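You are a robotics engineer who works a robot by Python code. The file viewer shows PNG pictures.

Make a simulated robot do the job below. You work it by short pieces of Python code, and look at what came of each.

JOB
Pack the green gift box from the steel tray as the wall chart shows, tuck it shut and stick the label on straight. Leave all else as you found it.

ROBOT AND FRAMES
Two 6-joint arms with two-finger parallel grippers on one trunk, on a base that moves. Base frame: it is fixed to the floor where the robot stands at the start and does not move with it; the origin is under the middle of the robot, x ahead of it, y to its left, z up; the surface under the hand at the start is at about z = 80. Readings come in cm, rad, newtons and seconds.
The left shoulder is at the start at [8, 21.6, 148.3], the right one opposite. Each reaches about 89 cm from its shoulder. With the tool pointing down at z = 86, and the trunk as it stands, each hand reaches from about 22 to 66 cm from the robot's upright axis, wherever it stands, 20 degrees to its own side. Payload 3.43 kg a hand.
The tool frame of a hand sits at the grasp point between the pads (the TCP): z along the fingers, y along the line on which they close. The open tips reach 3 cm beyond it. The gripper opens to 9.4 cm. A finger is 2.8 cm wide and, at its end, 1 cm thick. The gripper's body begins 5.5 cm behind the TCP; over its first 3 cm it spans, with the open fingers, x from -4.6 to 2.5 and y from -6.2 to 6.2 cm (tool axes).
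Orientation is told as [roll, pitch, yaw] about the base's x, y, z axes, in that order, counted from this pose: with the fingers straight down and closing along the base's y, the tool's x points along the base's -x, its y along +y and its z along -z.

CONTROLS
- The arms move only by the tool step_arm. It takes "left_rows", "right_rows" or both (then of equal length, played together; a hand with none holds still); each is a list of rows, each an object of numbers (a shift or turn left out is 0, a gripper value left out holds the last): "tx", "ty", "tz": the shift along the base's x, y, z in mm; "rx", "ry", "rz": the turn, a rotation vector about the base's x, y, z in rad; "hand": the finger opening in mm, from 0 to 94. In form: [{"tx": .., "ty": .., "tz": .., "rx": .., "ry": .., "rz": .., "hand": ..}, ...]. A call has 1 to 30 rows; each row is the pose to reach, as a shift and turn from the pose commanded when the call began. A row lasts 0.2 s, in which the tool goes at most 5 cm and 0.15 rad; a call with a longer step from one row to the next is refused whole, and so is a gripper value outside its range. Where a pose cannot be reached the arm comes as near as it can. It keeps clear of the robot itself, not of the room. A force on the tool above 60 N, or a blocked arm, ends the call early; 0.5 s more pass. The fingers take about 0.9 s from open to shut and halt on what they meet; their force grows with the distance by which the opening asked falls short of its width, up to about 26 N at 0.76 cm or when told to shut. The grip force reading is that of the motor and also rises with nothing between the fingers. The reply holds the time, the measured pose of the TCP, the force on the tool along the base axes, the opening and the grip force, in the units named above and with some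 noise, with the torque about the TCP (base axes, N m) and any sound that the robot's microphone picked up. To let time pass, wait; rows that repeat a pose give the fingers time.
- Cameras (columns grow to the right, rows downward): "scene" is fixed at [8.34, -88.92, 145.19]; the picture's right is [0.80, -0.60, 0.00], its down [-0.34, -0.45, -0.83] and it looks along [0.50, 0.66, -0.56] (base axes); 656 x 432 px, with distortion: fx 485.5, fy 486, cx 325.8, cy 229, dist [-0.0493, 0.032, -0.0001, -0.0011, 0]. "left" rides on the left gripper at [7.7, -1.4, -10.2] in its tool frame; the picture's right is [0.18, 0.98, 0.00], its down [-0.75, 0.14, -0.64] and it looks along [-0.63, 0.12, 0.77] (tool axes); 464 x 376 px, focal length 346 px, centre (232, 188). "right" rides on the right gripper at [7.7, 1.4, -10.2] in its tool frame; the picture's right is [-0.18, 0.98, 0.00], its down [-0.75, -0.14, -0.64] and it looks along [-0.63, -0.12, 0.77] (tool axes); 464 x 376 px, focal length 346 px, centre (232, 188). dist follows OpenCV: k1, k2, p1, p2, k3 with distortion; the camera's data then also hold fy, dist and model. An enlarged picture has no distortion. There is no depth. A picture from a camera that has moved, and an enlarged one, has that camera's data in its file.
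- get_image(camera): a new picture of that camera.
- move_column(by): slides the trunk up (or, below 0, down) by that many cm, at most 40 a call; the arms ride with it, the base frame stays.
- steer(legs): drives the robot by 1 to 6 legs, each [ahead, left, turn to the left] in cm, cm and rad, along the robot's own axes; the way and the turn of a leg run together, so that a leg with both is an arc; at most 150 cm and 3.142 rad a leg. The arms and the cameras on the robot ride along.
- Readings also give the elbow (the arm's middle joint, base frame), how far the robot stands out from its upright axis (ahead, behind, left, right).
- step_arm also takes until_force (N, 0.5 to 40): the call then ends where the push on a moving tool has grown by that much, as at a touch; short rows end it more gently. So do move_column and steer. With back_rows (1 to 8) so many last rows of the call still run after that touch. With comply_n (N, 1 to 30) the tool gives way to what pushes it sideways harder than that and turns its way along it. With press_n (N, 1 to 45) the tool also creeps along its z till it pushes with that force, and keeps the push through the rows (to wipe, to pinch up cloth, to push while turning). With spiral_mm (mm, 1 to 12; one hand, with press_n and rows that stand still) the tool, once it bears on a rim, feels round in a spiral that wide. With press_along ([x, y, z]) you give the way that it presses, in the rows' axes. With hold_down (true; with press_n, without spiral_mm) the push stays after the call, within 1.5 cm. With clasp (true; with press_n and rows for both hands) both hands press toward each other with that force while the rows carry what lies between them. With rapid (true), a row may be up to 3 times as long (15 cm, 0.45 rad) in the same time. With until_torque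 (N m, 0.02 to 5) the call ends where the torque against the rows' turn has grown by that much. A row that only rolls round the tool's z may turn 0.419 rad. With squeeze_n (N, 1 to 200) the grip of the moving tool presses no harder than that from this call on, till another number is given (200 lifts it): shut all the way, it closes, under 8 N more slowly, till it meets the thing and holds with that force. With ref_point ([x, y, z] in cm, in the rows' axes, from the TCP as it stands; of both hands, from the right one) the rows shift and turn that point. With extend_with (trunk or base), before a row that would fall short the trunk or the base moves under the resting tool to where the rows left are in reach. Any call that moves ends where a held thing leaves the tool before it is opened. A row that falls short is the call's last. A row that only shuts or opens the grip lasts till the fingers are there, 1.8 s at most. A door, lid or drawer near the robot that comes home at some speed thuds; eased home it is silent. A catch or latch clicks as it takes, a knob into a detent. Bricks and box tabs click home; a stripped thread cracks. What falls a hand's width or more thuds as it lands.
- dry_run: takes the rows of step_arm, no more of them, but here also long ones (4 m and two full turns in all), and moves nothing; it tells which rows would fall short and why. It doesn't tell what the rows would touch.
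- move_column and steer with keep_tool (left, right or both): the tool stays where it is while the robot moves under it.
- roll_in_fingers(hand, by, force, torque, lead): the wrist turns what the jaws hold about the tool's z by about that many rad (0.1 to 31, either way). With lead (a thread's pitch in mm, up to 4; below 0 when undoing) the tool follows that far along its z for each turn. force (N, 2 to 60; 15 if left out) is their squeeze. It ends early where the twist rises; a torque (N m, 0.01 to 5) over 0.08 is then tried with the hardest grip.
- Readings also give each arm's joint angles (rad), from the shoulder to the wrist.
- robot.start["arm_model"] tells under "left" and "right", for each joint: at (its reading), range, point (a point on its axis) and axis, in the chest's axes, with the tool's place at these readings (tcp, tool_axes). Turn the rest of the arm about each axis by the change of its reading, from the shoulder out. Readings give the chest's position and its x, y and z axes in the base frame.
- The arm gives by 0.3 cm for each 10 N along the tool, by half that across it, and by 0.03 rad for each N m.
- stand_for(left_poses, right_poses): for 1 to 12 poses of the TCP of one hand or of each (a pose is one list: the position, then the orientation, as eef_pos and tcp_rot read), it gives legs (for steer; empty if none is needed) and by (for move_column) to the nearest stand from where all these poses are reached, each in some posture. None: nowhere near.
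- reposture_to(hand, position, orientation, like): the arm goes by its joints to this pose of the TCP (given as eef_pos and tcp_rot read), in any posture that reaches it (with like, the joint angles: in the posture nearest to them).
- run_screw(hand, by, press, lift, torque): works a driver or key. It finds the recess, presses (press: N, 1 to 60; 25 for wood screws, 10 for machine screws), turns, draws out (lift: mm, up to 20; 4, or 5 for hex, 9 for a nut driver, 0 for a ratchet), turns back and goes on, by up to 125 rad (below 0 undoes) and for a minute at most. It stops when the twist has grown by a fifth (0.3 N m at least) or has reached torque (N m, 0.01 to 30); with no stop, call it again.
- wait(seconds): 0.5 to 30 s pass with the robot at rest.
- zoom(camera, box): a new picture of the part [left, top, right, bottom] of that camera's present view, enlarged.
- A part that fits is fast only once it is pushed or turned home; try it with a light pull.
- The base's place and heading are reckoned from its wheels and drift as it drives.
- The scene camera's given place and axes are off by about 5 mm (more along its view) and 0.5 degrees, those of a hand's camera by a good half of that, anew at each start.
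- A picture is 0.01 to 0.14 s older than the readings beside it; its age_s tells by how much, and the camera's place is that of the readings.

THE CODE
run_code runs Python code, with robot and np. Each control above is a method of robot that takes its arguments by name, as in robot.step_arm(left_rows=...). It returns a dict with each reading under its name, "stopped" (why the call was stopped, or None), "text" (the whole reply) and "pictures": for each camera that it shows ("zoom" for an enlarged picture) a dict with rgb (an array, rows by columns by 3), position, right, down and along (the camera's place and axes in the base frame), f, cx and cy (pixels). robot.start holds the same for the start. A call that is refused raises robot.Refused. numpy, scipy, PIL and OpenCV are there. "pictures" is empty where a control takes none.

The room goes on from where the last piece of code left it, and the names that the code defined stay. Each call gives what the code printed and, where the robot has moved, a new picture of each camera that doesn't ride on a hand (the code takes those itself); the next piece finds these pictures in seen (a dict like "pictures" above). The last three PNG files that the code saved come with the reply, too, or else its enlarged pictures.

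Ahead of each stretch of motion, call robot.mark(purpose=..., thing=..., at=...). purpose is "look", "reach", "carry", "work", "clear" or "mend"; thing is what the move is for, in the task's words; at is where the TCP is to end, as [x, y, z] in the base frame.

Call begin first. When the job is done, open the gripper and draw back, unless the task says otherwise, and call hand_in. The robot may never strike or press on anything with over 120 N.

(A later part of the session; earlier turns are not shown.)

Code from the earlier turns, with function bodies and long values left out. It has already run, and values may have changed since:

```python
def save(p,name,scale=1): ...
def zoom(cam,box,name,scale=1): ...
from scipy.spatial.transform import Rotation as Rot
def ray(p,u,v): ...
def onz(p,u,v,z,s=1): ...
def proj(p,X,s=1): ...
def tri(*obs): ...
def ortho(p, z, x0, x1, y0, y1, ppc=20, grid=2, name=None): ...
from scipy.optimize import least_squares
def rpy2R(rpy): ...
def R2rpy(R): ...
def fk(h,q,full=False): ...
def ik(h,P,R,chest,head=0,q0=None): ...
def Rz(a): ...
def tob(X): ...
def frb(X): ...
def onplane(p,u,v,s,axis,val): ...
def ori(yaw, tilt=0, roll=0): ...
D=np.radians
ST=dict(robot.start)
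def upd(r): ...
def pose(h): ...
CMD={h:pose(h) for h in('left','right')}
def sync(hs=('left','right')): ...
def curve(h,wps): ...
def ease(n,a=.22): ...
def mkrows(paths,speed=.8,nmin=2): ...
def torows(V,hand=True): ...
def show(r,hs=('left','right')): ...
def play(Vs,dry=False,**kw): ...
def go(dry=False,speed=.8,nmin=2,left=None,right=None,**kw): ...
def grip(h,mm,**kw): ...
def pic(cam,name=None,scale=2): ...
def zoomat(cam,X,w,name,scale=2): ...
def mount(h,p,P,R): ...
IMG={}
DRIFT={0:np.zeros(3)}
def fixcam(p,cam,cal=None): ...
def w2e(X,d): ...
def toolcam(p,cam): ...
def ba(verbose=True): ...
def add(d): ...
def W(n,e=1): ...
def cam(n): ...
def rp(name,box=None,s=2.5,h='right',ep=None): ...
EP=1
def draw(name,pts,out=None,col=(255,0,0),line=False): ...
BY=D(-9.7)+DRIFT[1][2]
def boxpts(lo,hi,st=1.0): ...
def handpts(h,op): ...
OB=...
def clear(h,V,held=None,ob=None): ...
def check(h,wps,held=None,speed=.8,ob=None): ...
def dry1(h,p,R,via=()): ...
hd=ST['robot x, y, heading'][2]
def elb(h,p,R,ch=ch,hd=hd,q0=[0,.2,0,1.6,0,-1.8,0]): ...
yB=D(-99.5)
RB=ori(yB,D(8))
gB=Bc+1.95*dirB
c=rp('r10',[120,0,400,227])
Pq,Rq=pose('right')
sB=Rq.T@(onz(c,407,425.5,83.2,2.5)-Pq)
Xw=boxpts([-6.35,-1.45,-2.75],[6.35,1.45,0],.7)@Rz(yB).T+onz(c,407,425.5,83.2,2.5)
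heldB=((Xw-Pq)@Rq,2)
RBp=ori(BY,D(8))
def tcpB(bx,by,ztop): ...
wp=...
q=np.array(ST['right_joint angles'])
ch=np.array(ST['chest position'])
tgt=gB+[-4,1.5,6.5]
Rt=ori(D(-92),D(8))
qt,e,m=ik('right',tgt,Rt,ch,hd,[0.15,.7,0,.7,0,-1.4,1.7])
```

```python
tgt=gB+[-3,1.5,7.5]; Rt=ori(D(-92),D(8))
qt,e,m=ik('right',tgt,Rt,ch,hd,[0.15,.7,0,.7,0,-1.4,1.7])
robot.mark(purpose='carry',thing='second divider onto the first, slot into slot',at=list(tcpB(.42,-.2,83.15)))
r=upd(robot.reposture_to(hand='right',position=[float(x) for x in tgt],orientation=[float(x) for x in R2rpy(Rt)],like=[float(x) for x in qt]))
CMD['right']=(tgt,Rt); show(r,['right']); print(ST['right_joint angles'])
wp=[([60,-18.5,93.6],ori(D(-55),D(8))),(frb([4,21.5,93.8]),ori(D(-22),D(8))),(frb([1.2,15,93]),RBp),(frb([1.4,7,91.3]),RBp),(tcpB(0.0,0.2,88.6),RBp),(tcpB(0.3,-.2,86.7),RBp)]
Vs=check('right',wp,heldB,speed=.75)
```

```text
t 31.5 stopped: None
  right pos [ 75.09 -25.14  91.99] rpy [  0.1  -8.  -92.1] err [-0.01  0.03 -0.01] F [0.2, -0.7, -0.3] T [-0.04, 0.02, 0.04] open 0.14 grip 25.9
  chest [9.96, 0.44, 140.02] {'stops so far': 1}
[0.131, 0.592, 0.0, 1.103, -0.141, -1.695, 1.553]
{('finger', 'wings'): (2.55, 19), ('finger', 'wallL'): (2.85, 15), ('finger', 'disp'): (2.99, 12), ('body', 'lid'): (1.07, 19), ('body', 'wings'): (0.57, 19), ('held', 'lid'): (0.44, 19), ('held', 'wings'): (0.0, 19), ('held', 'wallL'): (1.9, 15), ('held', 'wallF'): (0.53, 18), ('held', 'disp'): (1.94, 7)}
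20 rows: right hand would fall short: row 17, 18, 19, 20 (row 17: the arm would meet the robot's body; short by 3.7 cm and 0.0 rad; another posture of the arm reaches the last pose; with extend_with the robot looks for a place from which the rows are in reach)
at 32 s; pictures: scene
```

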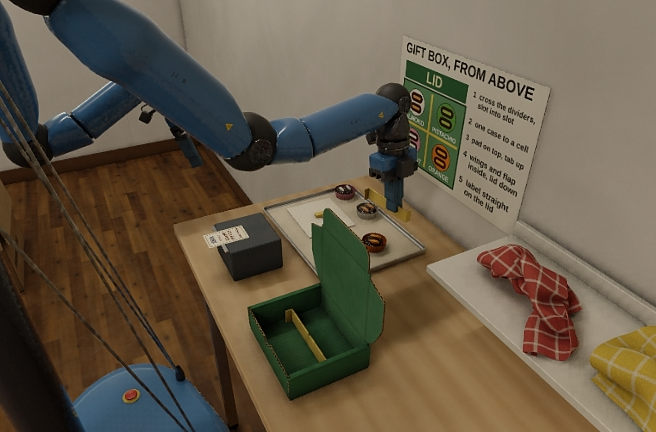

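```python
OB['wings']=([6.6,8,85.3],[7.6,12.6,98.5]); OB['wingR']=([6.6,-12.6,85.3],[7.6,-8,98.5]); OB['lid']=([7.0,-8,80],[7.6,8,102.6])
wp=[([60,-18.5,93.6],ori(D(-55),D(7))),(frb([3.5,21.5,93.8]),ori(D(-22),D(5))),(frb([1.0,15,93]),ori(BY,D(3))),(frb([1.2,7,91.3]),ori(BY,D(3))),(frb([1.7,1.2,89.8]),ori(BY,D(5))),(tcpB(0.3,-.2,86.7),RBp)]
Vs=mkrows({'right':wp},.75); clear('right',Vs['right'],heldB); r=play(Vs,dry=True)
```

```text
{('finger', 'lid'): (2.95, 19), ('finger', 'wallL'): (2.96, 16), ('body', 'lid'): (0.97, 19), ('body', 'wings'): (0.9, 17), ('body', 'wingR'): (2.22, 19), ('held', 'lid'): (0.34, 19), ('held', 'wings'): (1.17, 15), ('held', 'wallL'): (1.51, 16), ('held', 'wallF'): (0.3, 18), ('held', 'disp'): (1.93, 12)}
20 rows: every row is in reach
at 32 s; pictures: scene
```

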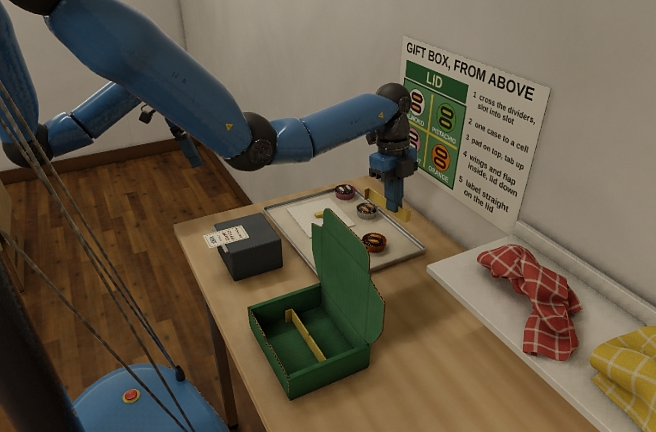

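```python
wp=[([60,-18.5,93.6],ori(D(-55),D(7))),(frb([3.5,21.5,93.8]),ori(D(-22),D(5))),(frb([1.0,15,93]),ori(BY,D(3))),(frb([1.2,7,91.5]),ori(BY,D(3))),(tcpB(0.2,-.2,88.5),RBp)]
Vs=mkrows({'right':wp},.75); clear('right',Vs['right'],heldB); r=play(Vs,dry=True)
if 'every row' in r['text']:
    play(Vs)
    c=rp('r11',[120,0,400,227]); p=zoom('scene',[250,280,380,367],'s11',2); IMG['s11']=('scene',0,2)
```

```text
{('body', 'lid'): (1.07, 19), ('body', 'wings'): (0.8, 17), ('body', 'wingR'): (2.25, 19), ('held', 'lid'): (0.44, 19), ('held', 'wings'): (1.09, 16), ('held', 'wallL'): (1.67, 16), ('held', 'wallF'): (0.79, 19), ('held', 'disp'): (1.91, 12)}
20 rows: every row is in reach
t 35.9 stopped: None
  right pos [ 43.57 -40.21  89.78] rpy [ 0.3 -8.1 -9.6] err [-0.01 -0.11 -0.09] F [0.7, 0.0, -0.2] T [-0.01, 0.03, -0.01] open 0.14 grip 26.2
  chest [9.96, 0.42, 140.02] {"right joints allow a turn about the tool's z of": [3.491, -2.443], 'stops so far': 1}
at 36 s; pictures: scene, r11.png, s11.png
```

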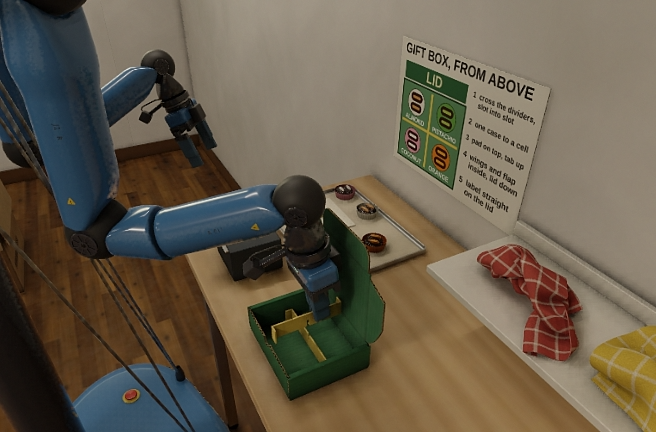

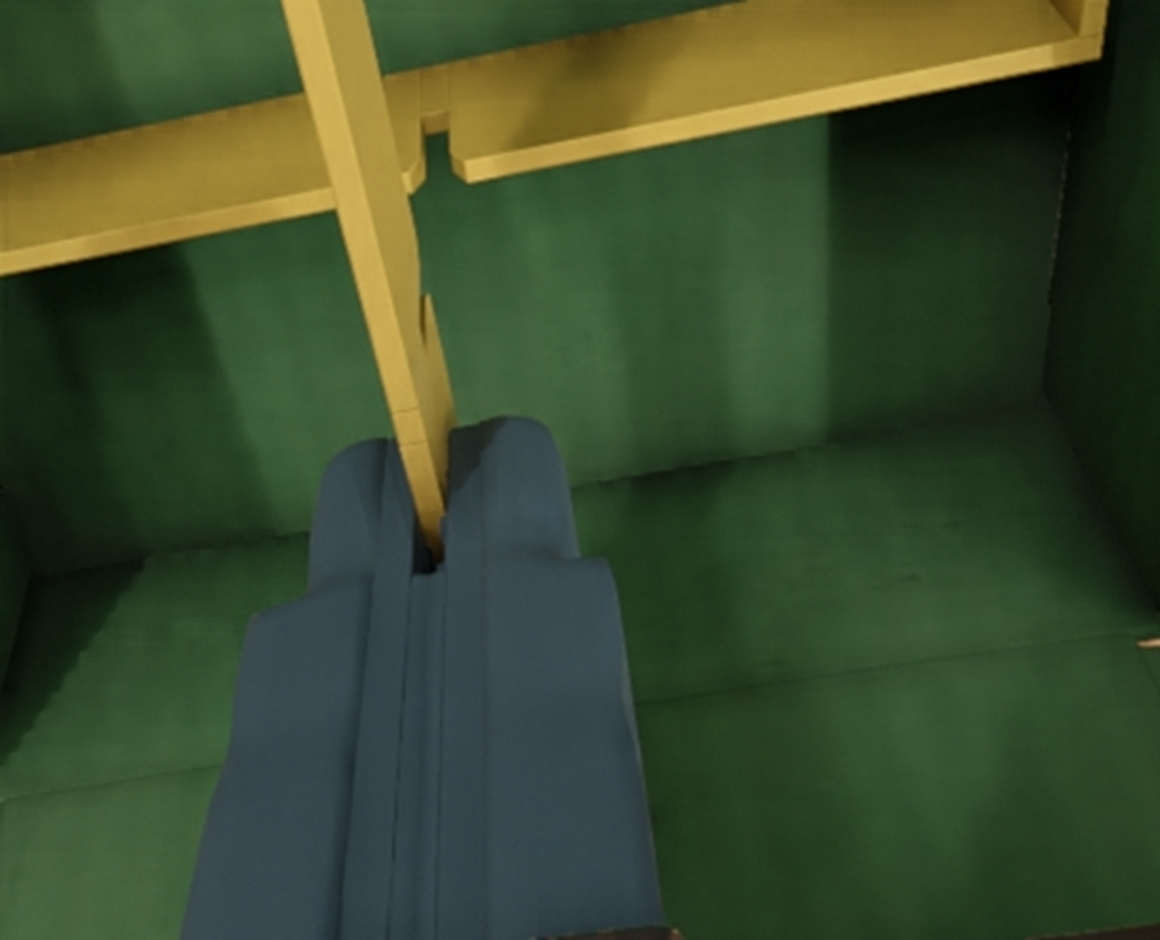

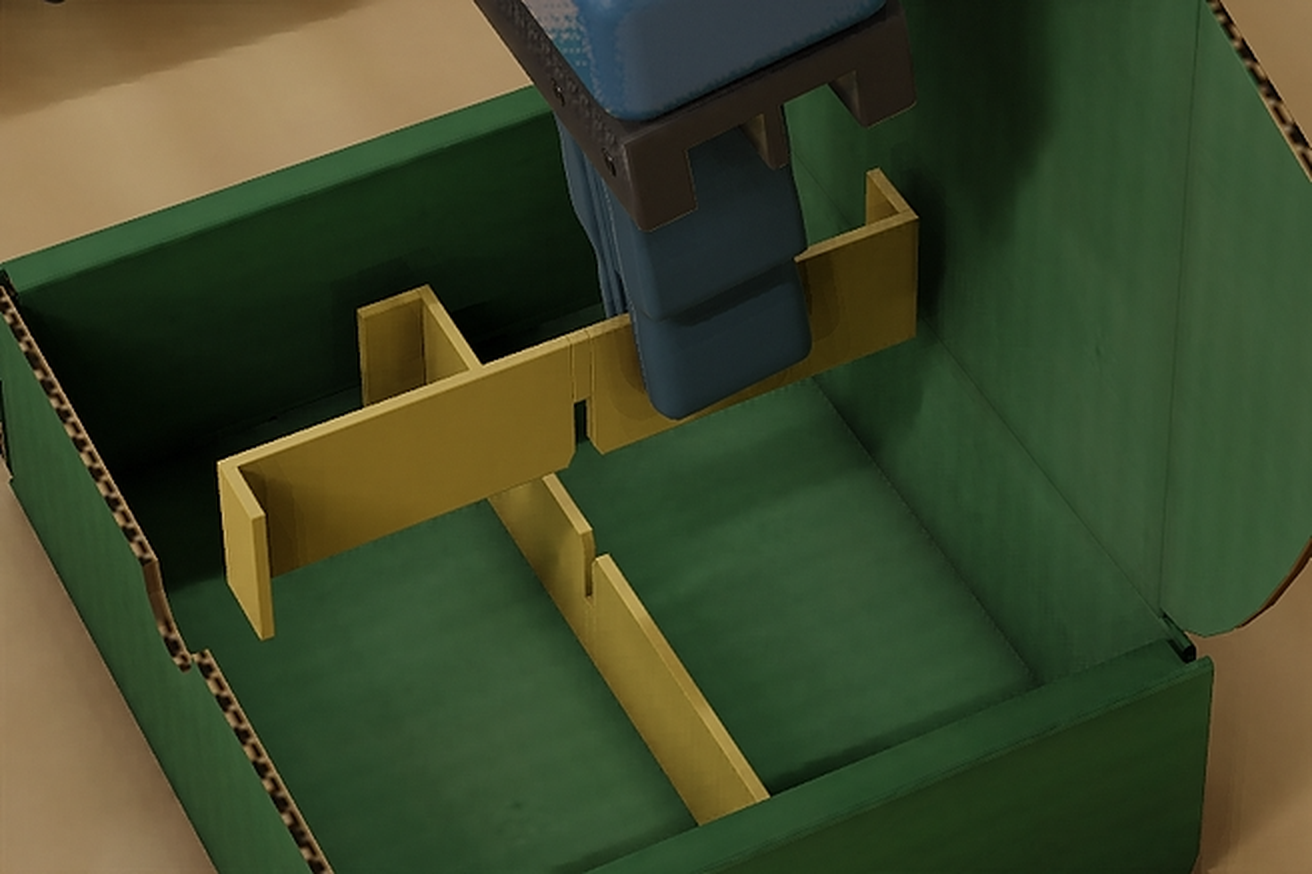

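```python
def ecam(n,e=None):
    # camera of picture n expressed in the readings frame of epoch e
    e=EP if e is None else e; q=cam(n)
    if IMG[n][1]==e: return q
    d0=DRIFT[IMG[n][1]]; d1=DRIFT[e]; R=Rz(d1[2]-d0[2]); q=dict(q)
    q['position']=w2e(Rz(-d0[2])@(q['position']-[d0[0],d0[1],0]),d1)
    for k in('right','down','along'): q[k]=R@q[k]
    return q
def T2(*obs):
    X,res=tri(*[(ecam(n),u,v,IMG[n][2]) for n,u,v in obs]); return X,res
Xb,rb=T2(('r11',407.5,427),('s11',578,331)); Xa,ra=T2(('r11',440,180.5),('s11',594.5,543))
print(tob(Xb),rb,tob(Xa),ra,'diff',tob(Xa)-tob(Xb))
for uv in [(230,463),(917,217),(917,336),(570,465),(604,453)]: print(onplane(ecam('s11'),*uv,2,1,tob(Xb)[1]-.1))
print(tob(onz(c,2,264,83.15,2.5)),tob(onz(c,1090,48,83.15,2.5)),tob(onz(c,440,180.5,83.15,2.5)))
```

```text
[ 0.18 -0.29 88.37] [0.0, 0.0] [ 0.55 -0.03 83.03] [0.06, 0.06] diff [ 0.37  0.26 -5.34]
[-6.09 -0.39 88.35]
[ 6.57 -0.39 88.28]
[ 6.64 -0.39 85.46]
[-0.08 -0.39 85.48]
[ 0.56 -0.39 85.46]
[ 0.52 -5.19 83.15] [ 0.52  6.96 83.15] [ 0.56 -0.02 83.15]
at 36 s; pictures: none, as the robot has not moved
```

```python
p1=CMD['right'][0]+Rz(BY)@np.array([0.28,0.22,-2.1])
go(right=[(p1,RBp)],speed=.3,nmin=5)
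c=rp('r12',[150,10,310,140]); p=zoom('scene',[268,300,348,353],'s12',2); IMG['s12']=('scene',0,2)
```

```text
t 37.3 stopped: None
  right pos [ 43.84 -39.94  87.65] rpy [ 0.2 -8.1 -9.6] err [-0.05 -0.01 -0.12] F [0.5, -0.3, 0.3] T [-0.02, -0.02, 0.02] open 0.14 grip 25.8
  chest [9.95, 0.45, 140.02] {"right joints allow a turn about the tool's z of": [3.491, -2.443], 'stops so far': 1}
at 37 s; pictures: scene, r12.png, s12.png
```

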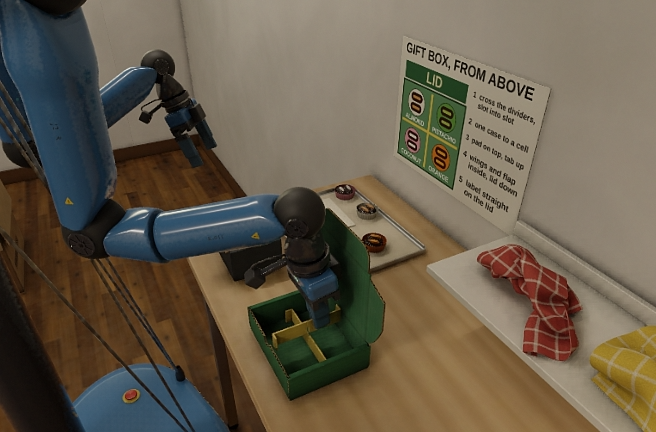

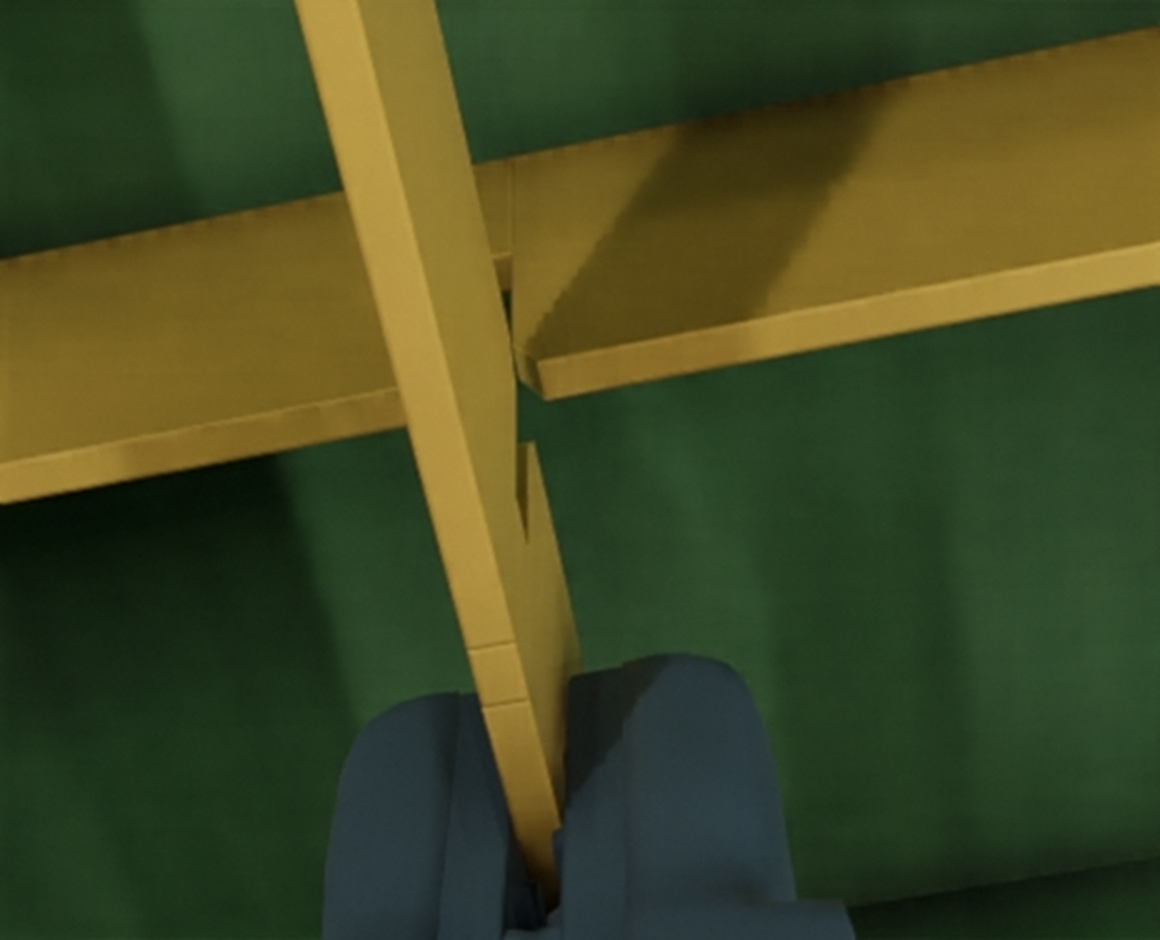

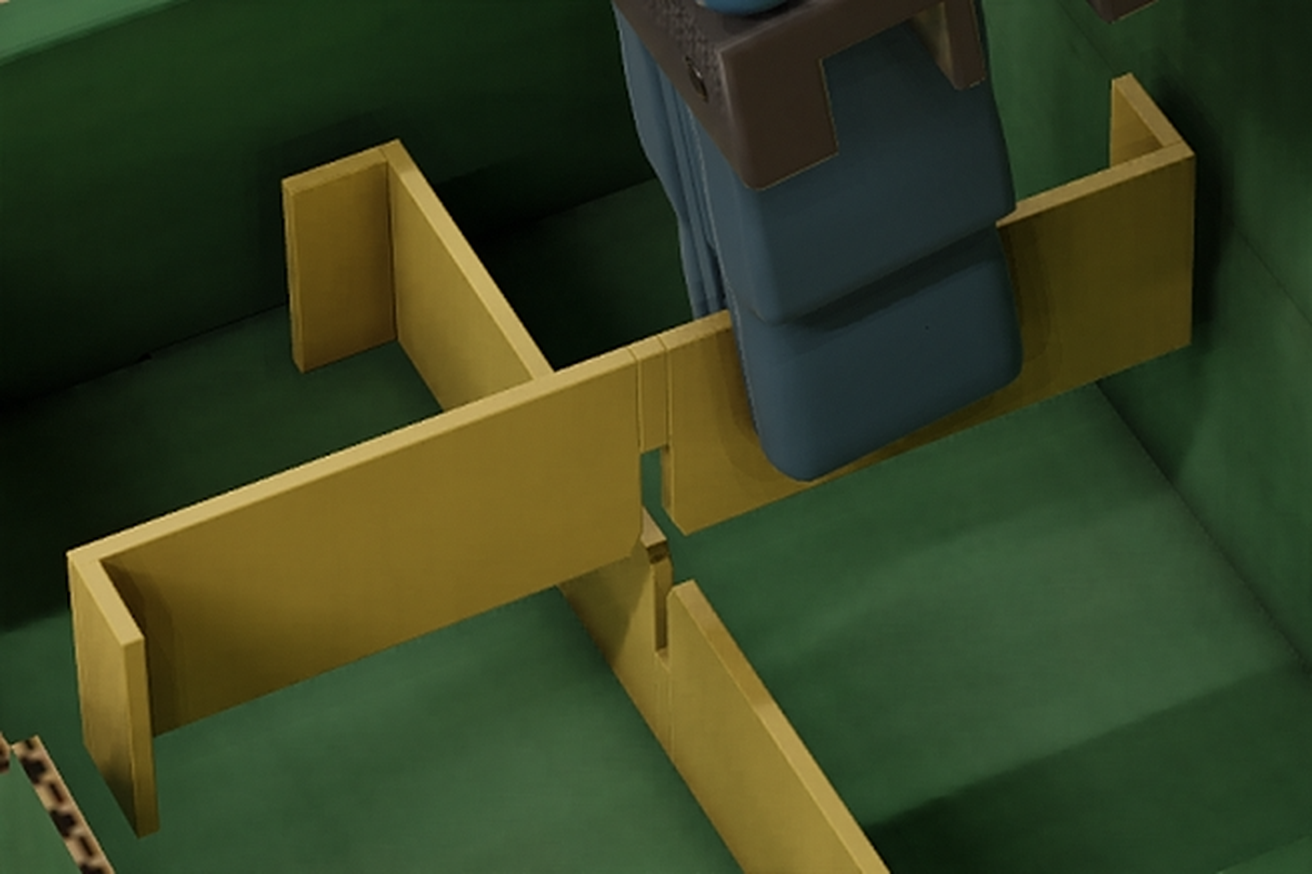

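```python
Xb,rb=T2(('r12',499,675),('s12',650,349)); Xa,ra=T2(('r12',543,380),('s12',656,543))
print(tob(Xb),rb,tob(Xa),ra)
e=ecam('s12')
print('B lips near face',[onplane(e,*uv,2,1,tob(Xb)[1]-.1) for uv in[(630,557),(687,534),(656,449)]])
print('A lips',[tob(onz(e,*uv,tob(Xa)[2],2)) for uv in[(656,543),(683,584)]])
Xl,rl=T2(('r12',534,442),('s12',679,521)); print(tob(Xl),rl)
```

```text
[ 0.43  0.07 86.13] [0.07, 0.07] [ 0.56  0.28 83.03] [0.07, 0.07]
B lips near face [array([ 0.04, -0.03, 83.29]), array([ 0.71, -0.03, 83.31]), array([ 0.37, -0.03, 84.73])]
A lips [array([ 0.47,  0.25, 83.03]), array([ 0.47, -0.41, 83.03])]
[ 0.77  0.19 83.34] [0.06, 0.06]
at 37 s; pictures: none, as the robot has not moved
```

```python
robot.mark(purpose='work',thing='dividers, slot into slot',at=list(tcpB(.5,-.05,83.1)))
p1=CMD['right'][0]+Rz(BY)@np.array([0.1,-0.08,-0.25]); p2=p1+[0,0,-3.2]
V=np.array([np.r_[p1+(p2-p1)*t-CMD['right'][0],0,0,0,0] for t in np.linspace(0,1,13)])
r=play({'right':V},until_force=4)
c=rp('r13',[120,0,400,227]); p=zoom('scene',[250,280,380,367],'s13',2); IMG['s13']=('scene',0,2)
```

```text
t 40.6 stopped: stopped in row 13 (right hand): the force on the tool changed by as much as was asked; the commanded pose now lies on the row's line, as far along as the tool got
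  right pos [ 44.02 -39.96  84.63] rpy [ 0.2 -8.1 -9.6] err [0.05 0.07 0.31] F [0.6, -0.4, 1.3] T [0.01, 0.0, 0.0] open 0.14 grip 26.0
  chest [9.95, 0.45, 140.02] {"right joints allow a turn about the tool's z of": [3.491, -2.443], 'stops so far': 1, 'stopped in row 13 (right hand)': "the force on the tool changed by as much as was asked; the commanded pose now lies on the row's line, as far along as the tool got"}
time_s: 40.6
left_eef_pos: [50.55, 18.38, 94.97]
left_tcp_rot: [-0.001, -0.354, -0.776]
left_contact_force: [0.5, -0.8, -0.2]
left_torque: [0.0, 0.0, -0.01]
left_opening: 9.4
left_grasp_force: 0.0
left_joint angles: [-0.073, -0.119, 0.0, 2.147, 0.257, -1.766, -0.714]
left_elbow: [15.33, 22.39, 103.7]
right_eef_pos: [44.02, -39.96, 84.63]
right_tcp_rot: [0.003, -0.141, -0.168]
right_contact_force: [0.6, -0.4, 1.3]
right_torque: [0.01, 0.0, 0.0]
right_opening: 0.14
right_grasp_force: 26.0
right_joint angles: [0.833, -0.194, 0.0, 1.916, 0.077, -1.604, -0.562]
right_elbow: [17.41, -17.92, 103.66]
right joints allow a turn about the tool's z of: [3.491, -2.443]
trunk travel left (down, up): [-73.2, 10.8]
robot x, y, heading: [9.86, 0.37, 0.094]
stands out: [47.9, 39.2, 31.9, 48.5]
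chest position: [9.95, 0.45, 140.02]
chest axes: [[0.9956, 0.0942, -0.0001], [-0.0942, 0.9956, 0.0], [0.0001, 0.0, 1.0]]
stops so far: 1
stopped in row 13 (right hand): the force on the tool changed by as much as was asked; the commanded pose now lies on the row's line, as far along as the tool got
at 41 s; pictures: scene, r13.png, s13.png
```

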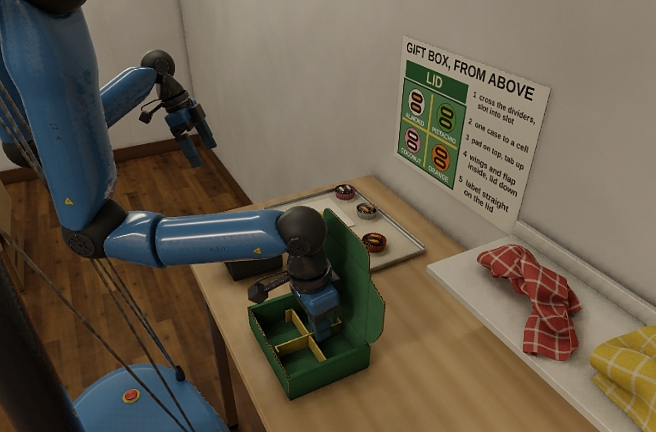

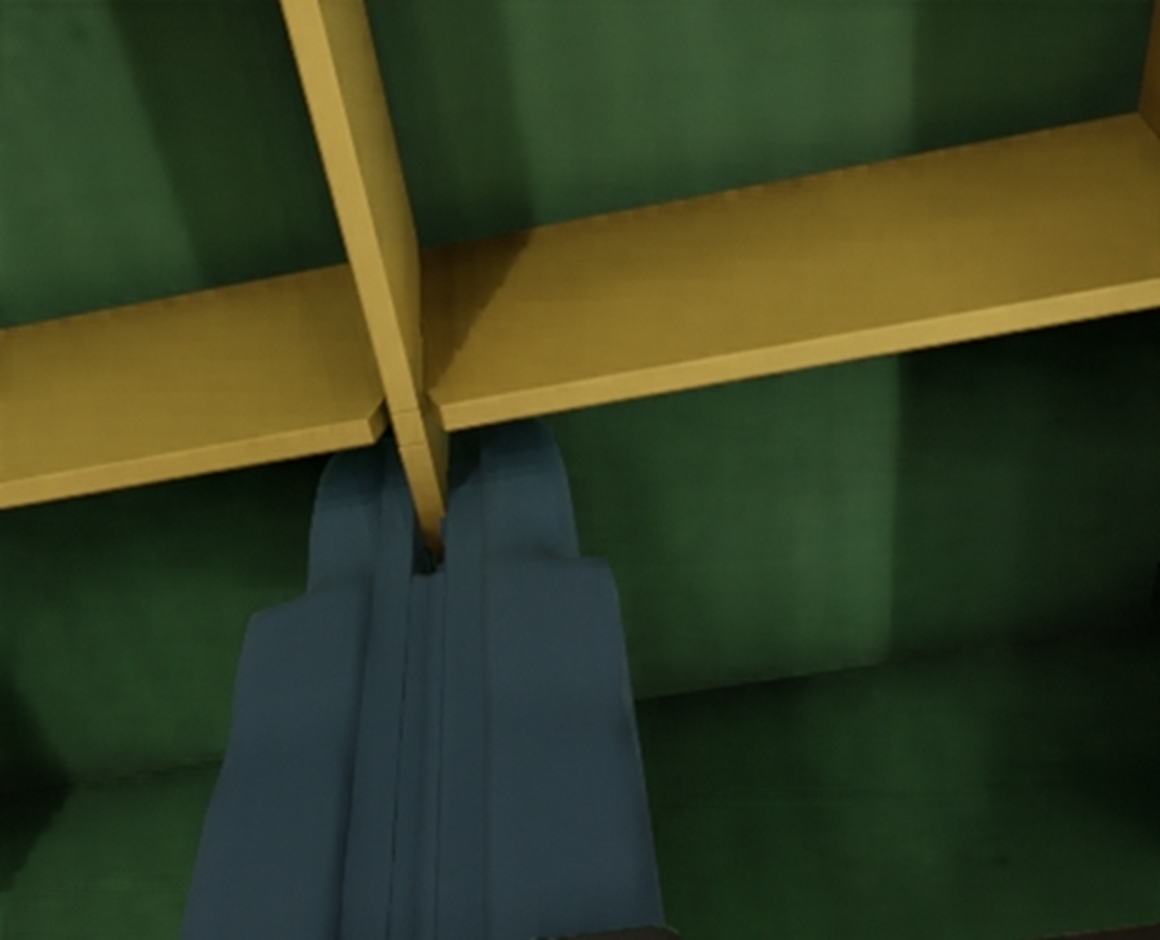

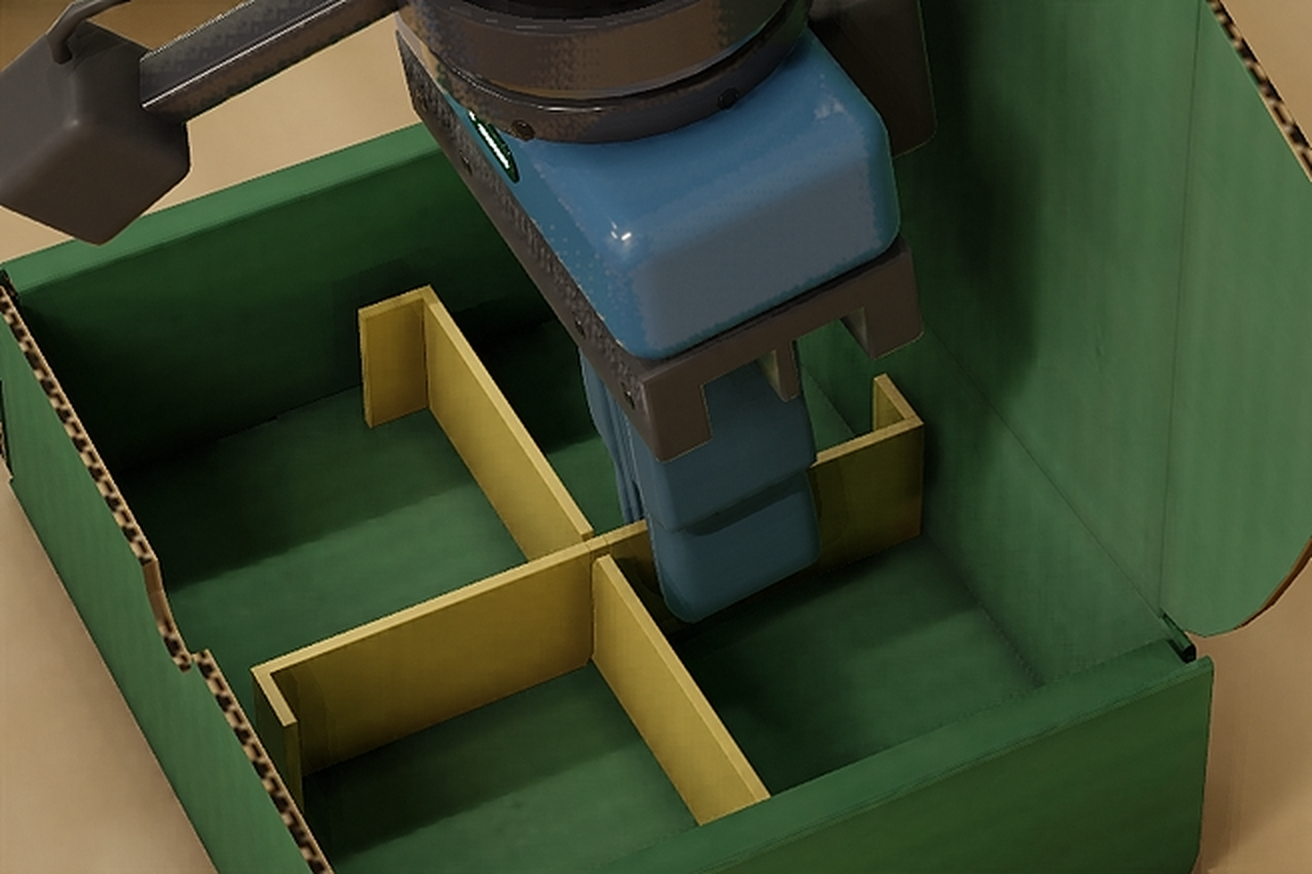

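```python
CMD['right']=(np.r_[p2[:2],84.63],RBp)
robot.mark(purpose='clear',thing='dividers',at=list(frb([1.6,0.5,89.8])))
grip('right',14)
go(right=[(CMD['right'][0]+[-.2,0,2.5],RBp),(frb([1.6,0.5,89.8]),ori(BY,D(5)))],speed=.6)
c=rp('r14')
RIM={'pis':[('r2a',[(80,275),(105,195),(165,152),(250,141),(330,170),(380,225),(391,290),(365,355),(305,403),(232,419),(150,395),(95,335)]),('lA',[(57,345),(85,308),(150,297),(240,300),(330,335),(386,395),(360,440),(275,459),(170,435),(95,392)]),('lz1',[(107,275),(120,205),(165,172),(245,162),(335,193),(400,250),(440,330),(175,400),(130,335)])],
'ora':[('r2a',[(177,640),(200,590),(250,563),(320,558),(385,575),(428,625),(425,675),(380,722),(305,741),(230,720),(185,680)]),('lA',[(364,580),(390,546),(470,535),(570,545),(640,580),(657,612),(625,648),(545,664),(450,650),(385,615)]),('s10',[(110,640),(160,570),(270,546),(380,570),(455,630),(470,672),(435,722),(320,752),(200,735)])],
'alm':[('s10',[(27,185),(55,135),(130,110),(230,110),(320,145),(357,195),(330,245),(240,274),(130,268),(55,235)]),('l2a',[(411,710),(435,682),(510,678),(590,697),(634,735),(610,772),(535,783),(455,762)]),('lz2',[(264,608),(290,560),(370,542),(455,565),(505,612),(512,655),(470,700),(400,714),(320,690),(275,648)])],
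'coc':[('l2a',[(791,650),(815,608),(890,595),(975,612),(1028,660),(1005,700),(930,717),(840,700)]),('r2b',[(722,765),(745,715),(810,668),(900,638),(980,640),(1020,690),(985,755),(910,808),(815,832),(745,812)]),('tray',[(360,128),(385,100),(440,92),(485,108),(496,128),(470,152),(420,158),(375,146)])]}
CASE={}
for k,obs in RIM.items():
    def f(x):
        r=[]
        for n,pts in obs:
            e=ecam(n,0)
            for u,v in pts: r.append(np.linalg.norm(onz(e,u,v,x[2],IMG[n][2])[:2]-x[:2])-x[3])
        return r
    n,pts=obs[0]; x0=np.mean([onz(ecam(n,0),u,v,82.6,IMG[n][2]) for u,v in pts],0)
    s=least_squares(f,np.r_[x0,2.8]); CASE[k]=s.x; print(k,s.x,np.std(s.fun).round(3))
def ang(n,a,b,z=82.9):
    d=onz(ecam(n,0),*b,z,IMG[n][2])-onz(ecam(n,0),*a,z,IMG[n][2]); return round((np.degrees(np.arctan2(d[1],d[0]))-90+90)%180-90,1)
print('pis',ang('r2a',(145,268),(240,378)),ang('r2a',(236,212),(326,323)),'ora',ang('r2a',(235,678),(298,610)),ang('r2a',(307,712),(374,648)),'alm',ang('lz2',(320,598),(443,615)),ang('lz2',(330,662),(452,672)),'coc',ang('r2b',(828,722),(955,706)),ang('r2b',(795,793),(925,772)))
```

```text
t 41.3 stopped: None
  right pos [ 44.01 -40.17  84.61] rpy [ 0.1 -8.  -9.7] err [ 0.04 -0.14 -0.02] F [0.6, 0.5, 0.1] T [0.03, 0.0, -0.01] open 1.4 grip 0.0
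  chest [9.96, 0.44, 140.02] {'left_mean force': [0.04, -0.31, -0.16], 'right_mean force': [0.06, -0.02, 0.75], "right joints allow a turn about the tool's z of": [3.491, -2.443], 'stops so far': 1}
t 42.2 stopped: None
  right pos [ 43.22 -39.28  89.86] rpy [ 0.1 -4.9 -9.7] err [ 0.06 -0.01  0.06] F [0.0, -0.5, -0.8] T [0.01, 0.02, 0.0] open 1.4 grip 0.0
  chest [9.96, 0.46, 140.02] {"right joints allow a turn about the tool's z of": [3.491, -2.443], 'stops so far': 1}
pis [ 62.09 -22.56  82.35   2.75] 0.067
ora [ 70.71 -24.82  82.39   2.77] 0.074
alm [ 78.37 -13.85  82.37   2.77] 0.055
coc [80.02 -3.28 82.34  2.79] 0.078
pis -77.1 -76.5 ora 32.7 31.1 alm -0.6 3.9 coc -12.5 -9.0
at 42 s; pictures: scene, r14.png
```

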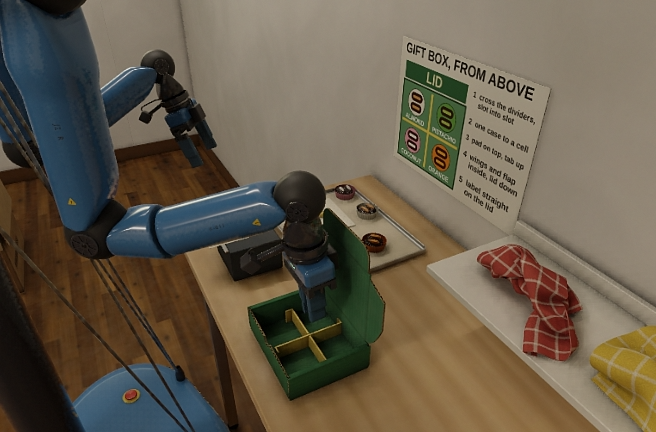

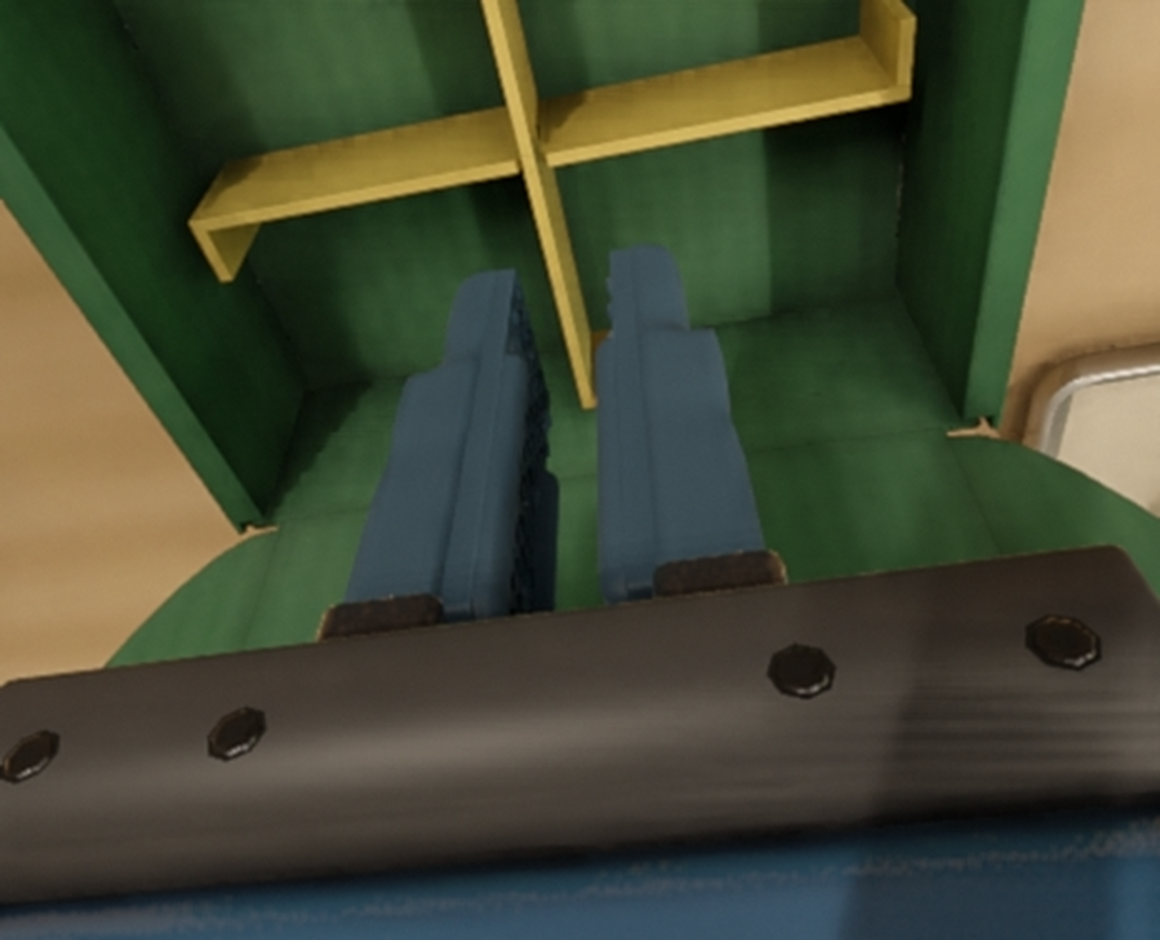

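```python
for n,uv,z in [('R in a',(2,128),85.2),('R in b',(262,515),85.2),('R out',(238,528),85.2),('L in a',(1031,2),85.2),('L in b',(966,415),85.2),('L out',(999,420),85.2),('floorL',(897,285),80.38),('floorR',(305,390),80.38),('cross',(532,162),83.1),('A r',(189,222),83.1),('A l',(909,98),83.1),('B back',(588,407),83.1),('hinge R',(277,529),85.2),('hinge L',(948,433),85.2)]: print(n,tob(onz(c,*uv,z,2.5)))
def emu(h,stand,cz,poses,via=None):
    # dry-run poses as they would lie for another stand
    ch=np.array(ST['chest position']); hd=ST['robot x, y, heading'][2]; Rr=Rz(hd-stand[2]); out=[]
    for n,p,R in poses:
        pp=Rr@(np.array(p,float)-[stand[0],stand[1],cz])+ch; RR=Rr@R
        q,e,m=ik(h,p,R,np.array([stand[0],stand[1],cz]),stand[2],[0,.2,0,1.6,0,-1.7,0]); el=fk(h,q,True)[2][3]
        t=dry1(h,pp,RR); 
        t='ok' if 'every' in t else ('OTHERPOSTURE ' if 'another posture of the arm reaches' in t else 'NO ')+t.split('(')[1].split(';')[0][7:]
        out.append('%s[e%.1f q3 %.2f q5 %.2f el %.0f,%.0f %s]'%(n,e,q[3],q[5],el[0],el[1],t))
    print(stand,cz,' '.join(out))
tl=D(12)
LPOS=[('coc',[79.6,-3.2,84],ori(D(-10),tl)),('alm',[77.9,-13.8,84],ori(D(0),tl)),('ora',[70.2,-25,84],ori(D(32),tl)),('pis',[62,-22.2,84],ori(D(-77),tl)),
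('FL',frb([-3.7,4,84]),ori(BY,tl)),('FR',frb([-3.7,-4,84]),ori(BY,tl)),('BL',frb([3.2,4,84]),ori(BY,tl)),('BR',frb([3.2,-4,84]),ori(BY,tl)),('FRup',frb([-3.7,-4,91]),ori(BY,tl)),('mid',frb([0,17,93]),ori(BY,tl))]
for s in [(8,-23,-.17),(9,-28,-.17),(9,-33,-.17),(8,-24,-.45),(7,-27,-.4)]: emu('left',s,140,LPOS)
```

```text
R in a [-2.8  -8.06 85.2 ]
R in b [ 6.81 -8.1  85.2 ]
R out [ 7.13 -8.88 85.2 ]
L in a [-1.48  8.26 85.2 ]
L in b [ 6.92  8.26 85.2 ]
L out [ 7.22  8.99 85.2 ]
floorL [ 6.67  8.05 80.38]
floorR [ 6.88 -8.14 80.38]
cross [ 0.42  0.03 83.1 ]
A r [ 0.28 -7.14 83.1 ]
A l [ 0.6   7.19 83.1 ]
B back [ 6.81 -0.06 83.1 ]
hinge R [ 7.36 -7.97 85.2 ]
hinge L [ 7.39  7.93 85.2 ]
(8, -23, -0.17) 140 coc[e0.0 q3 0.70 q5 -1.16 el 33,26 ok] alm[e0.0 q3 0.77 q5 -1.20 el 32,21 ok] ora[e0.0 q3 0.94 q5 -1.37 el 29,15 ok] pis[e0.0 q3 1.40 q5 -1.52 el 20,19 ok] FL[e0.0 q3 1.73 q5 -1.58 el 9,20 ok] FR[e0.0 q3 1.51 q5 -1.56 el 12,13 NO the arm would meet the robot's body] BL[e0.0 q3 1.59 q5 -1.54 el 13,17 ok] BR[e0.0 q3 1.36 q5 -1.50 el 16,11 ok] FRup[e0.0 q3 1.70 q5 -1.77 el 13,13 NO the arm would meet the robot's body] mid[e0.0 q3 2.16 q5 -1.81 el 6,23 ok]
(9, -28, -0.17) 140 coc[e0.0 q3 0.77 q5 -1.20 el 32,28 ok] alm[e0.0 q3 0.91 q5 -1.25 el 30,23 ok] ora[e0.0 q3 1.12 q5 -1.43 el 26,18 ok] pis[e0.0 q3 1.49 q5 -1.56 el 18,21 ok] FL[e0.0 q3 1.87 q5 -1.57 el 7,23 ok] FR[e0.0 q3 1.68 q5 -1.59 el 10,18 NO the arm would meet the robot's body] BL[e0.0 q3 1.74 q5 -1.55 el 10,20 ok] BR[e0.0 q3 1.55 q5 -1.54 el 13,15 ok] FRup[e0.0 q3 1.87 q5 -1.80 el 11,17 NO the arm would meet the robot's body] mid[e0.0 q3 2.25 q5 -1.78 el 2,24 ok]
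(9, -33, -0.17) 140 coc[e0.0 q3 0.69 q5 -1.17 el 32,31 ok] alm[e0.0 q3 0.93 q5 -1.26 el 30,25 ok] ora[e0.0 q3 1.21 q5 -1.44 el 24,19 ok] pis[e0.0 q3 1.52 q5 -1.59 el 17,22 ok] FL[e0.0 q3 1.97 q5 -1.54 el 3,26 ok] FR[e0.0 q3 1.81 q5 -1.59 el 8,22 ok] BL[e0.0 q3 1.85 q5 -1.53 el 7,23 ok] BR[e0.0 q3 1.69 q5 -1.55 el 11,19 ok] FRup[e0.0 q3 2.01 q5 -1.80 el 8,21 ok] mid[e0.0 q3 2.31 q5 -1.75 el -1,24 ok]
(8, -24, -0.45) 140 coc[e0.0 q3 1.05 q5 -1.32 el 25,32 ok] alm[e0.0 q3 1.15 q5 -1.35 el 25,27 ok] ora[e0.0 q3 1.31 q5 -1.49 el 22,22 ok] pis[e0.0 q3 1.63 q5 -1.59 el 14,23 ok] FL[e0.0 q3 1.91 q5 -1.59 el 5,24 ok] FR[e0.0 q3 1.71 q5 -1.61 el 10,19 ok] BL[e0.0 q3 1.80 q5 -1.56 el 8,22 ok] BR[e0.0 q3 1.61 q5 -1.57 el 13,17 ok] FRup[e0.0 q3 1.91 q5 -1.83 el 11,19 ok] mid[e0.0 q3 2.32 q5 -1.76 el -2,24 ok]
(7, -27, -0.4) 140 coc[e0.0 q3 0.92 q5 -1.27 el 27,33 ok] alm[e0.0 q3 1.06 q5 -1.32 el 26,28 ok] ora[e0.0 q3 1.27 q5 -1.47 el 23,22 ok] pis[e0.0 q3 1.58 q5 -1.59 el 15,23 ok] FL[e0.0 q3 1.94 q5 -1.57 el 4,25 ok] FR[e0.0 q3 1.76 q5 -1.60 el 9,20 ok] BL[e0.0 q3 1.83 q5 -1.55 el 7,22 ok] BR[e0.0 q3 1.65 q5 -1.56 el 12,18 ok] FRup[e0.0 q3 1.96 q5 -1.82 el 10,20 ok] mid[e0.0 q3 2.32 q5 -1.75 el -2,24 ok]
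at 42 s; pictures: scene
```

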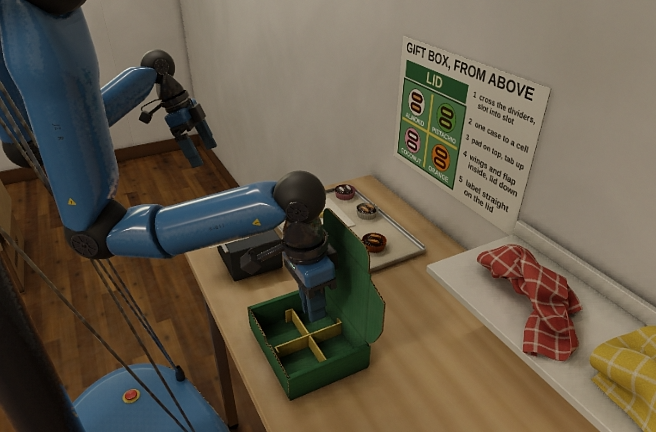

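```python
e=ecam('bx2')
for n,uv in [('wing top crease',(1043,94)),('wing top outer',(1132,243)),('wing outer low',(1117,420)),('wing round',(1085,478)),('wing bottom',(1040,498)),('lid corner',(1038,65)),('crease low',(1010,470)),('crease hi',(1025,150))]:
    print(n,[onplane(e,*uv,2,0,b) for b in (7.3,7.0,6.6)])
HX,HZ=7.25,85.2
def lidT(a):
    # a: how far the lid has come forward from upright; maps upright box-frame points to box-frame points
    R=Rot.from_euler('y',-a).as_matrix(); h=np.array([HX,0,HZ]); return R,h-R@h
def wingpose(sg,fold,a,r=2.4,z=98.3,cy=7.95):
    # sg=+1 left wing, -1 right wing
    d=np.array([-np.sin(fold),sg*np.cos(fold),0]); p=np.array([HX,sg*cy,z])+r*d
    Rb=ori(-sg*(D(90)-fold)); R,t=lidT(a)
    return frb(R@p+t),Rz(BY)@R@Rb
def emu2(stand,cz,seq):
    ch=np.array(ST['chest position']); hd=ST['robot x, y, heading'][2]; Rr=Rz(hd-stand[2]); rows={'left':[],'right':[]}
    for step in seq:
        for h in rows:
            p,R=step[h]; pp=Rr@(np.array(p,float)-[stand[0],stand[1],cz])+ch; RR=Rr@R
            rows[h].append(np.r_[pp-CMD[h][0],Rot.from_matrix(RR@CMD[h][1].T).as_rotvec(),0])
    print(stand,cz,robot.dry_run(left_rows=torows(rows['left'],False),right_rows=torows(rows['right'],False))['text'])
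seq=[{'left':wingpose(1,D(f),D(a)),'right':wingpose(-1,D(f),D(a))} for f,a in [(0,0),(30,0),(60,0),(80,0),(95,0),(95,15),(95,30),(95,40),(95,50)]]
for s in [(7,-27,-.4),(7,-30,-.3),(0,-28,-.3)]: emu2(s,148,seq)
```

```text
wing top crease [array([ 7.3 , -7.8 , 98.37]), array([ 7.  , -8.23, 98.81]), array([ 6.6 , -8.81, 99.4 ])]
wing top outer [array([  7.3 , -11.76,  96.91]), array([  7.  , -12.15,  97.37]), array([  6.6 , -12.68,  97.97])]
wing outer low [array([  7.3 , -11.82,  91.29]), array([  7.  , -12.22,  91.8 ]), array([  6.6 , -12.75,  92.47])]
wing round [array([  7.3 , -10.76,  88.3 ]), array([  7.  , -11.17,  88.84]), array([  6.6 , -11.71,  89.55])]
wing bottom [array([ 7.3 , -8.93, 85.83]), array([ 7.  , -9.35, 86.39]), array([ 6.6 , -9.92, 87.13])]
lid corner [array([ 7.3 , -7.51, 99.04]), array([ 7.  , -7.95, 99.48]), array([  6.6 ,  -8.53, 100.06])]
crease low [array([ 7.3, -7.5, 85.5]), array([ 7.  , -7.94, 86.06]), array([ 6.6 , -8.52, 86.81])]
crease hi [array([ 7.3 , -7.21, 96.19]), array([ 7.  , -7.65, 96.65]), array([ 6.6 , -8.23, 97.26])]
(7, -27, -0.4) 148 left hand would fall short: row 9 (row 9: the arm would meet the robot's body; short by 0.9 cm and 0.07 rad; no clear posture reaches the last pose from here; it does with the base -7.1 cm ahead and 7.1 to the left; it does with the tool turned by [-0.157, -0.07, -0.192] rad about the base axes; with extend_with the robot looks for a place from which the rows are in reach)
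(7, -30, -0.3) 148 left hand would fall short: row 9 (row 9: the arm would meet the robot's body; short by 0.8 cm and 0.052 rad; no clear posture reaches the last pose from here; it does with the base -7.1 cm ahead and 7.1 to the left; it does with the tool turned by [-0.157, -0.052, -0.192] rad about the base axes; with extend_with the robot looks for a place from which the rows are in reach)
(0, -28, -0.3) 148 every row is in reach
at 42 s; pictures: scene
```

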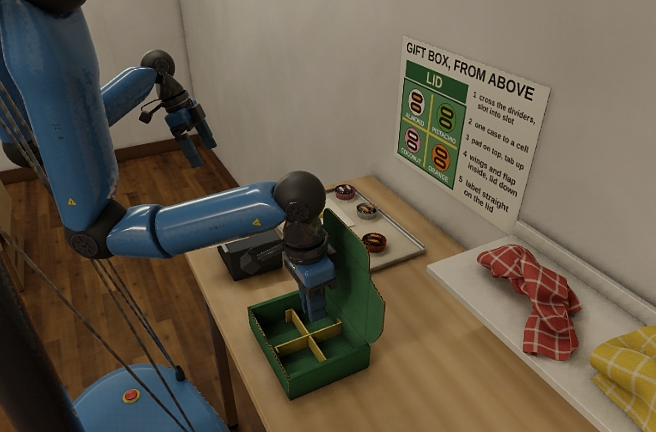

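```python
def legto(x,y,th):
    x0,y0,t0=ST['robot x, y, heading']; d=(Rz(-t0)@[x-x0,y-y0,0])[:2]; a=th-t0
    V=np.eye(2) if abs(a)<1e-4 else np.array([[np.sin(a)/a,-(1-np.cos(a))/a],[(1-np.cos(a))/a,np.sin(a)/a]])
    v=np.linalg.solve(V,d); return [float(v[0]),float(v[1]),float(a)]
robot.mark(purpose='reach',thing='pistachio case on the steel tray',at=[62,-22,84])
l=legto(5.5,-15,-0.15); print(l)
r=upd(robot.steer(legs=[l])); sync(); show(r); print(ST['robot x, y, heading'])
if not r['stopped']:
    l=legto(7,-27,-0.4); print(l)
    r=upd(robot.steer(legs=[l],keep_tool='left')); sync(); show(r); print(ST['robot x, y, heading'])
EP=2
c=rp('l15',h='left'); rp('r15')
```

```text
[-3.937748196906655, -15.524521916645037, -0.244]
t 44.3 stopped: None
  left pos [49.29 -7.4  95.  ] rpy [  0.1 -20.2 -58.4] err [0. 0. 0.] F [0.9, -0.2, 0.2] T [0.04, -0.06, 0.0] open 9.4 grip 0.0
  right pos [ 28.31 -61.52  89.77] rpy [  0.3  -4.9 -23.5] err [0. 0. 0.] F [-0.1, 0.4, -0.1] T [-0.03, 0.0, 0.0] open 1.4 grip 0.0
  chest [5.67, -14.99, 140.06] {'stops so far': 1}
[5.46, -14.76, -0.154]
[4.840780287648857, -11.380943027823625, -0.24600000000000002]
t 46.9 stopped: None
  left pos [49.19 -7.05 95.01] rpy [ -0.1 -20.8 -58.6] err [0. 0. 0.] F [0.1, -0.2, 0.1] T [-0.01, -0.02, 0.0] open 9.4 grip 0.0
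  right pos [ 20.84 -73.58  89.85] rpy [  0.1  -4.9 -34.2] err [0. 0. 0.] F [0.2, 0.3, -0.2] T [-0.01, -0.02, -0.04] open 1.4 grip 0.1
  chest [7.08, -23.68, 140.02] {'stops so far': 1, 'cut short': 'leg 1'}
[7.07, -24.05, -0.328]
at 47 s; pictures: scene, l15.png, r15.png
```

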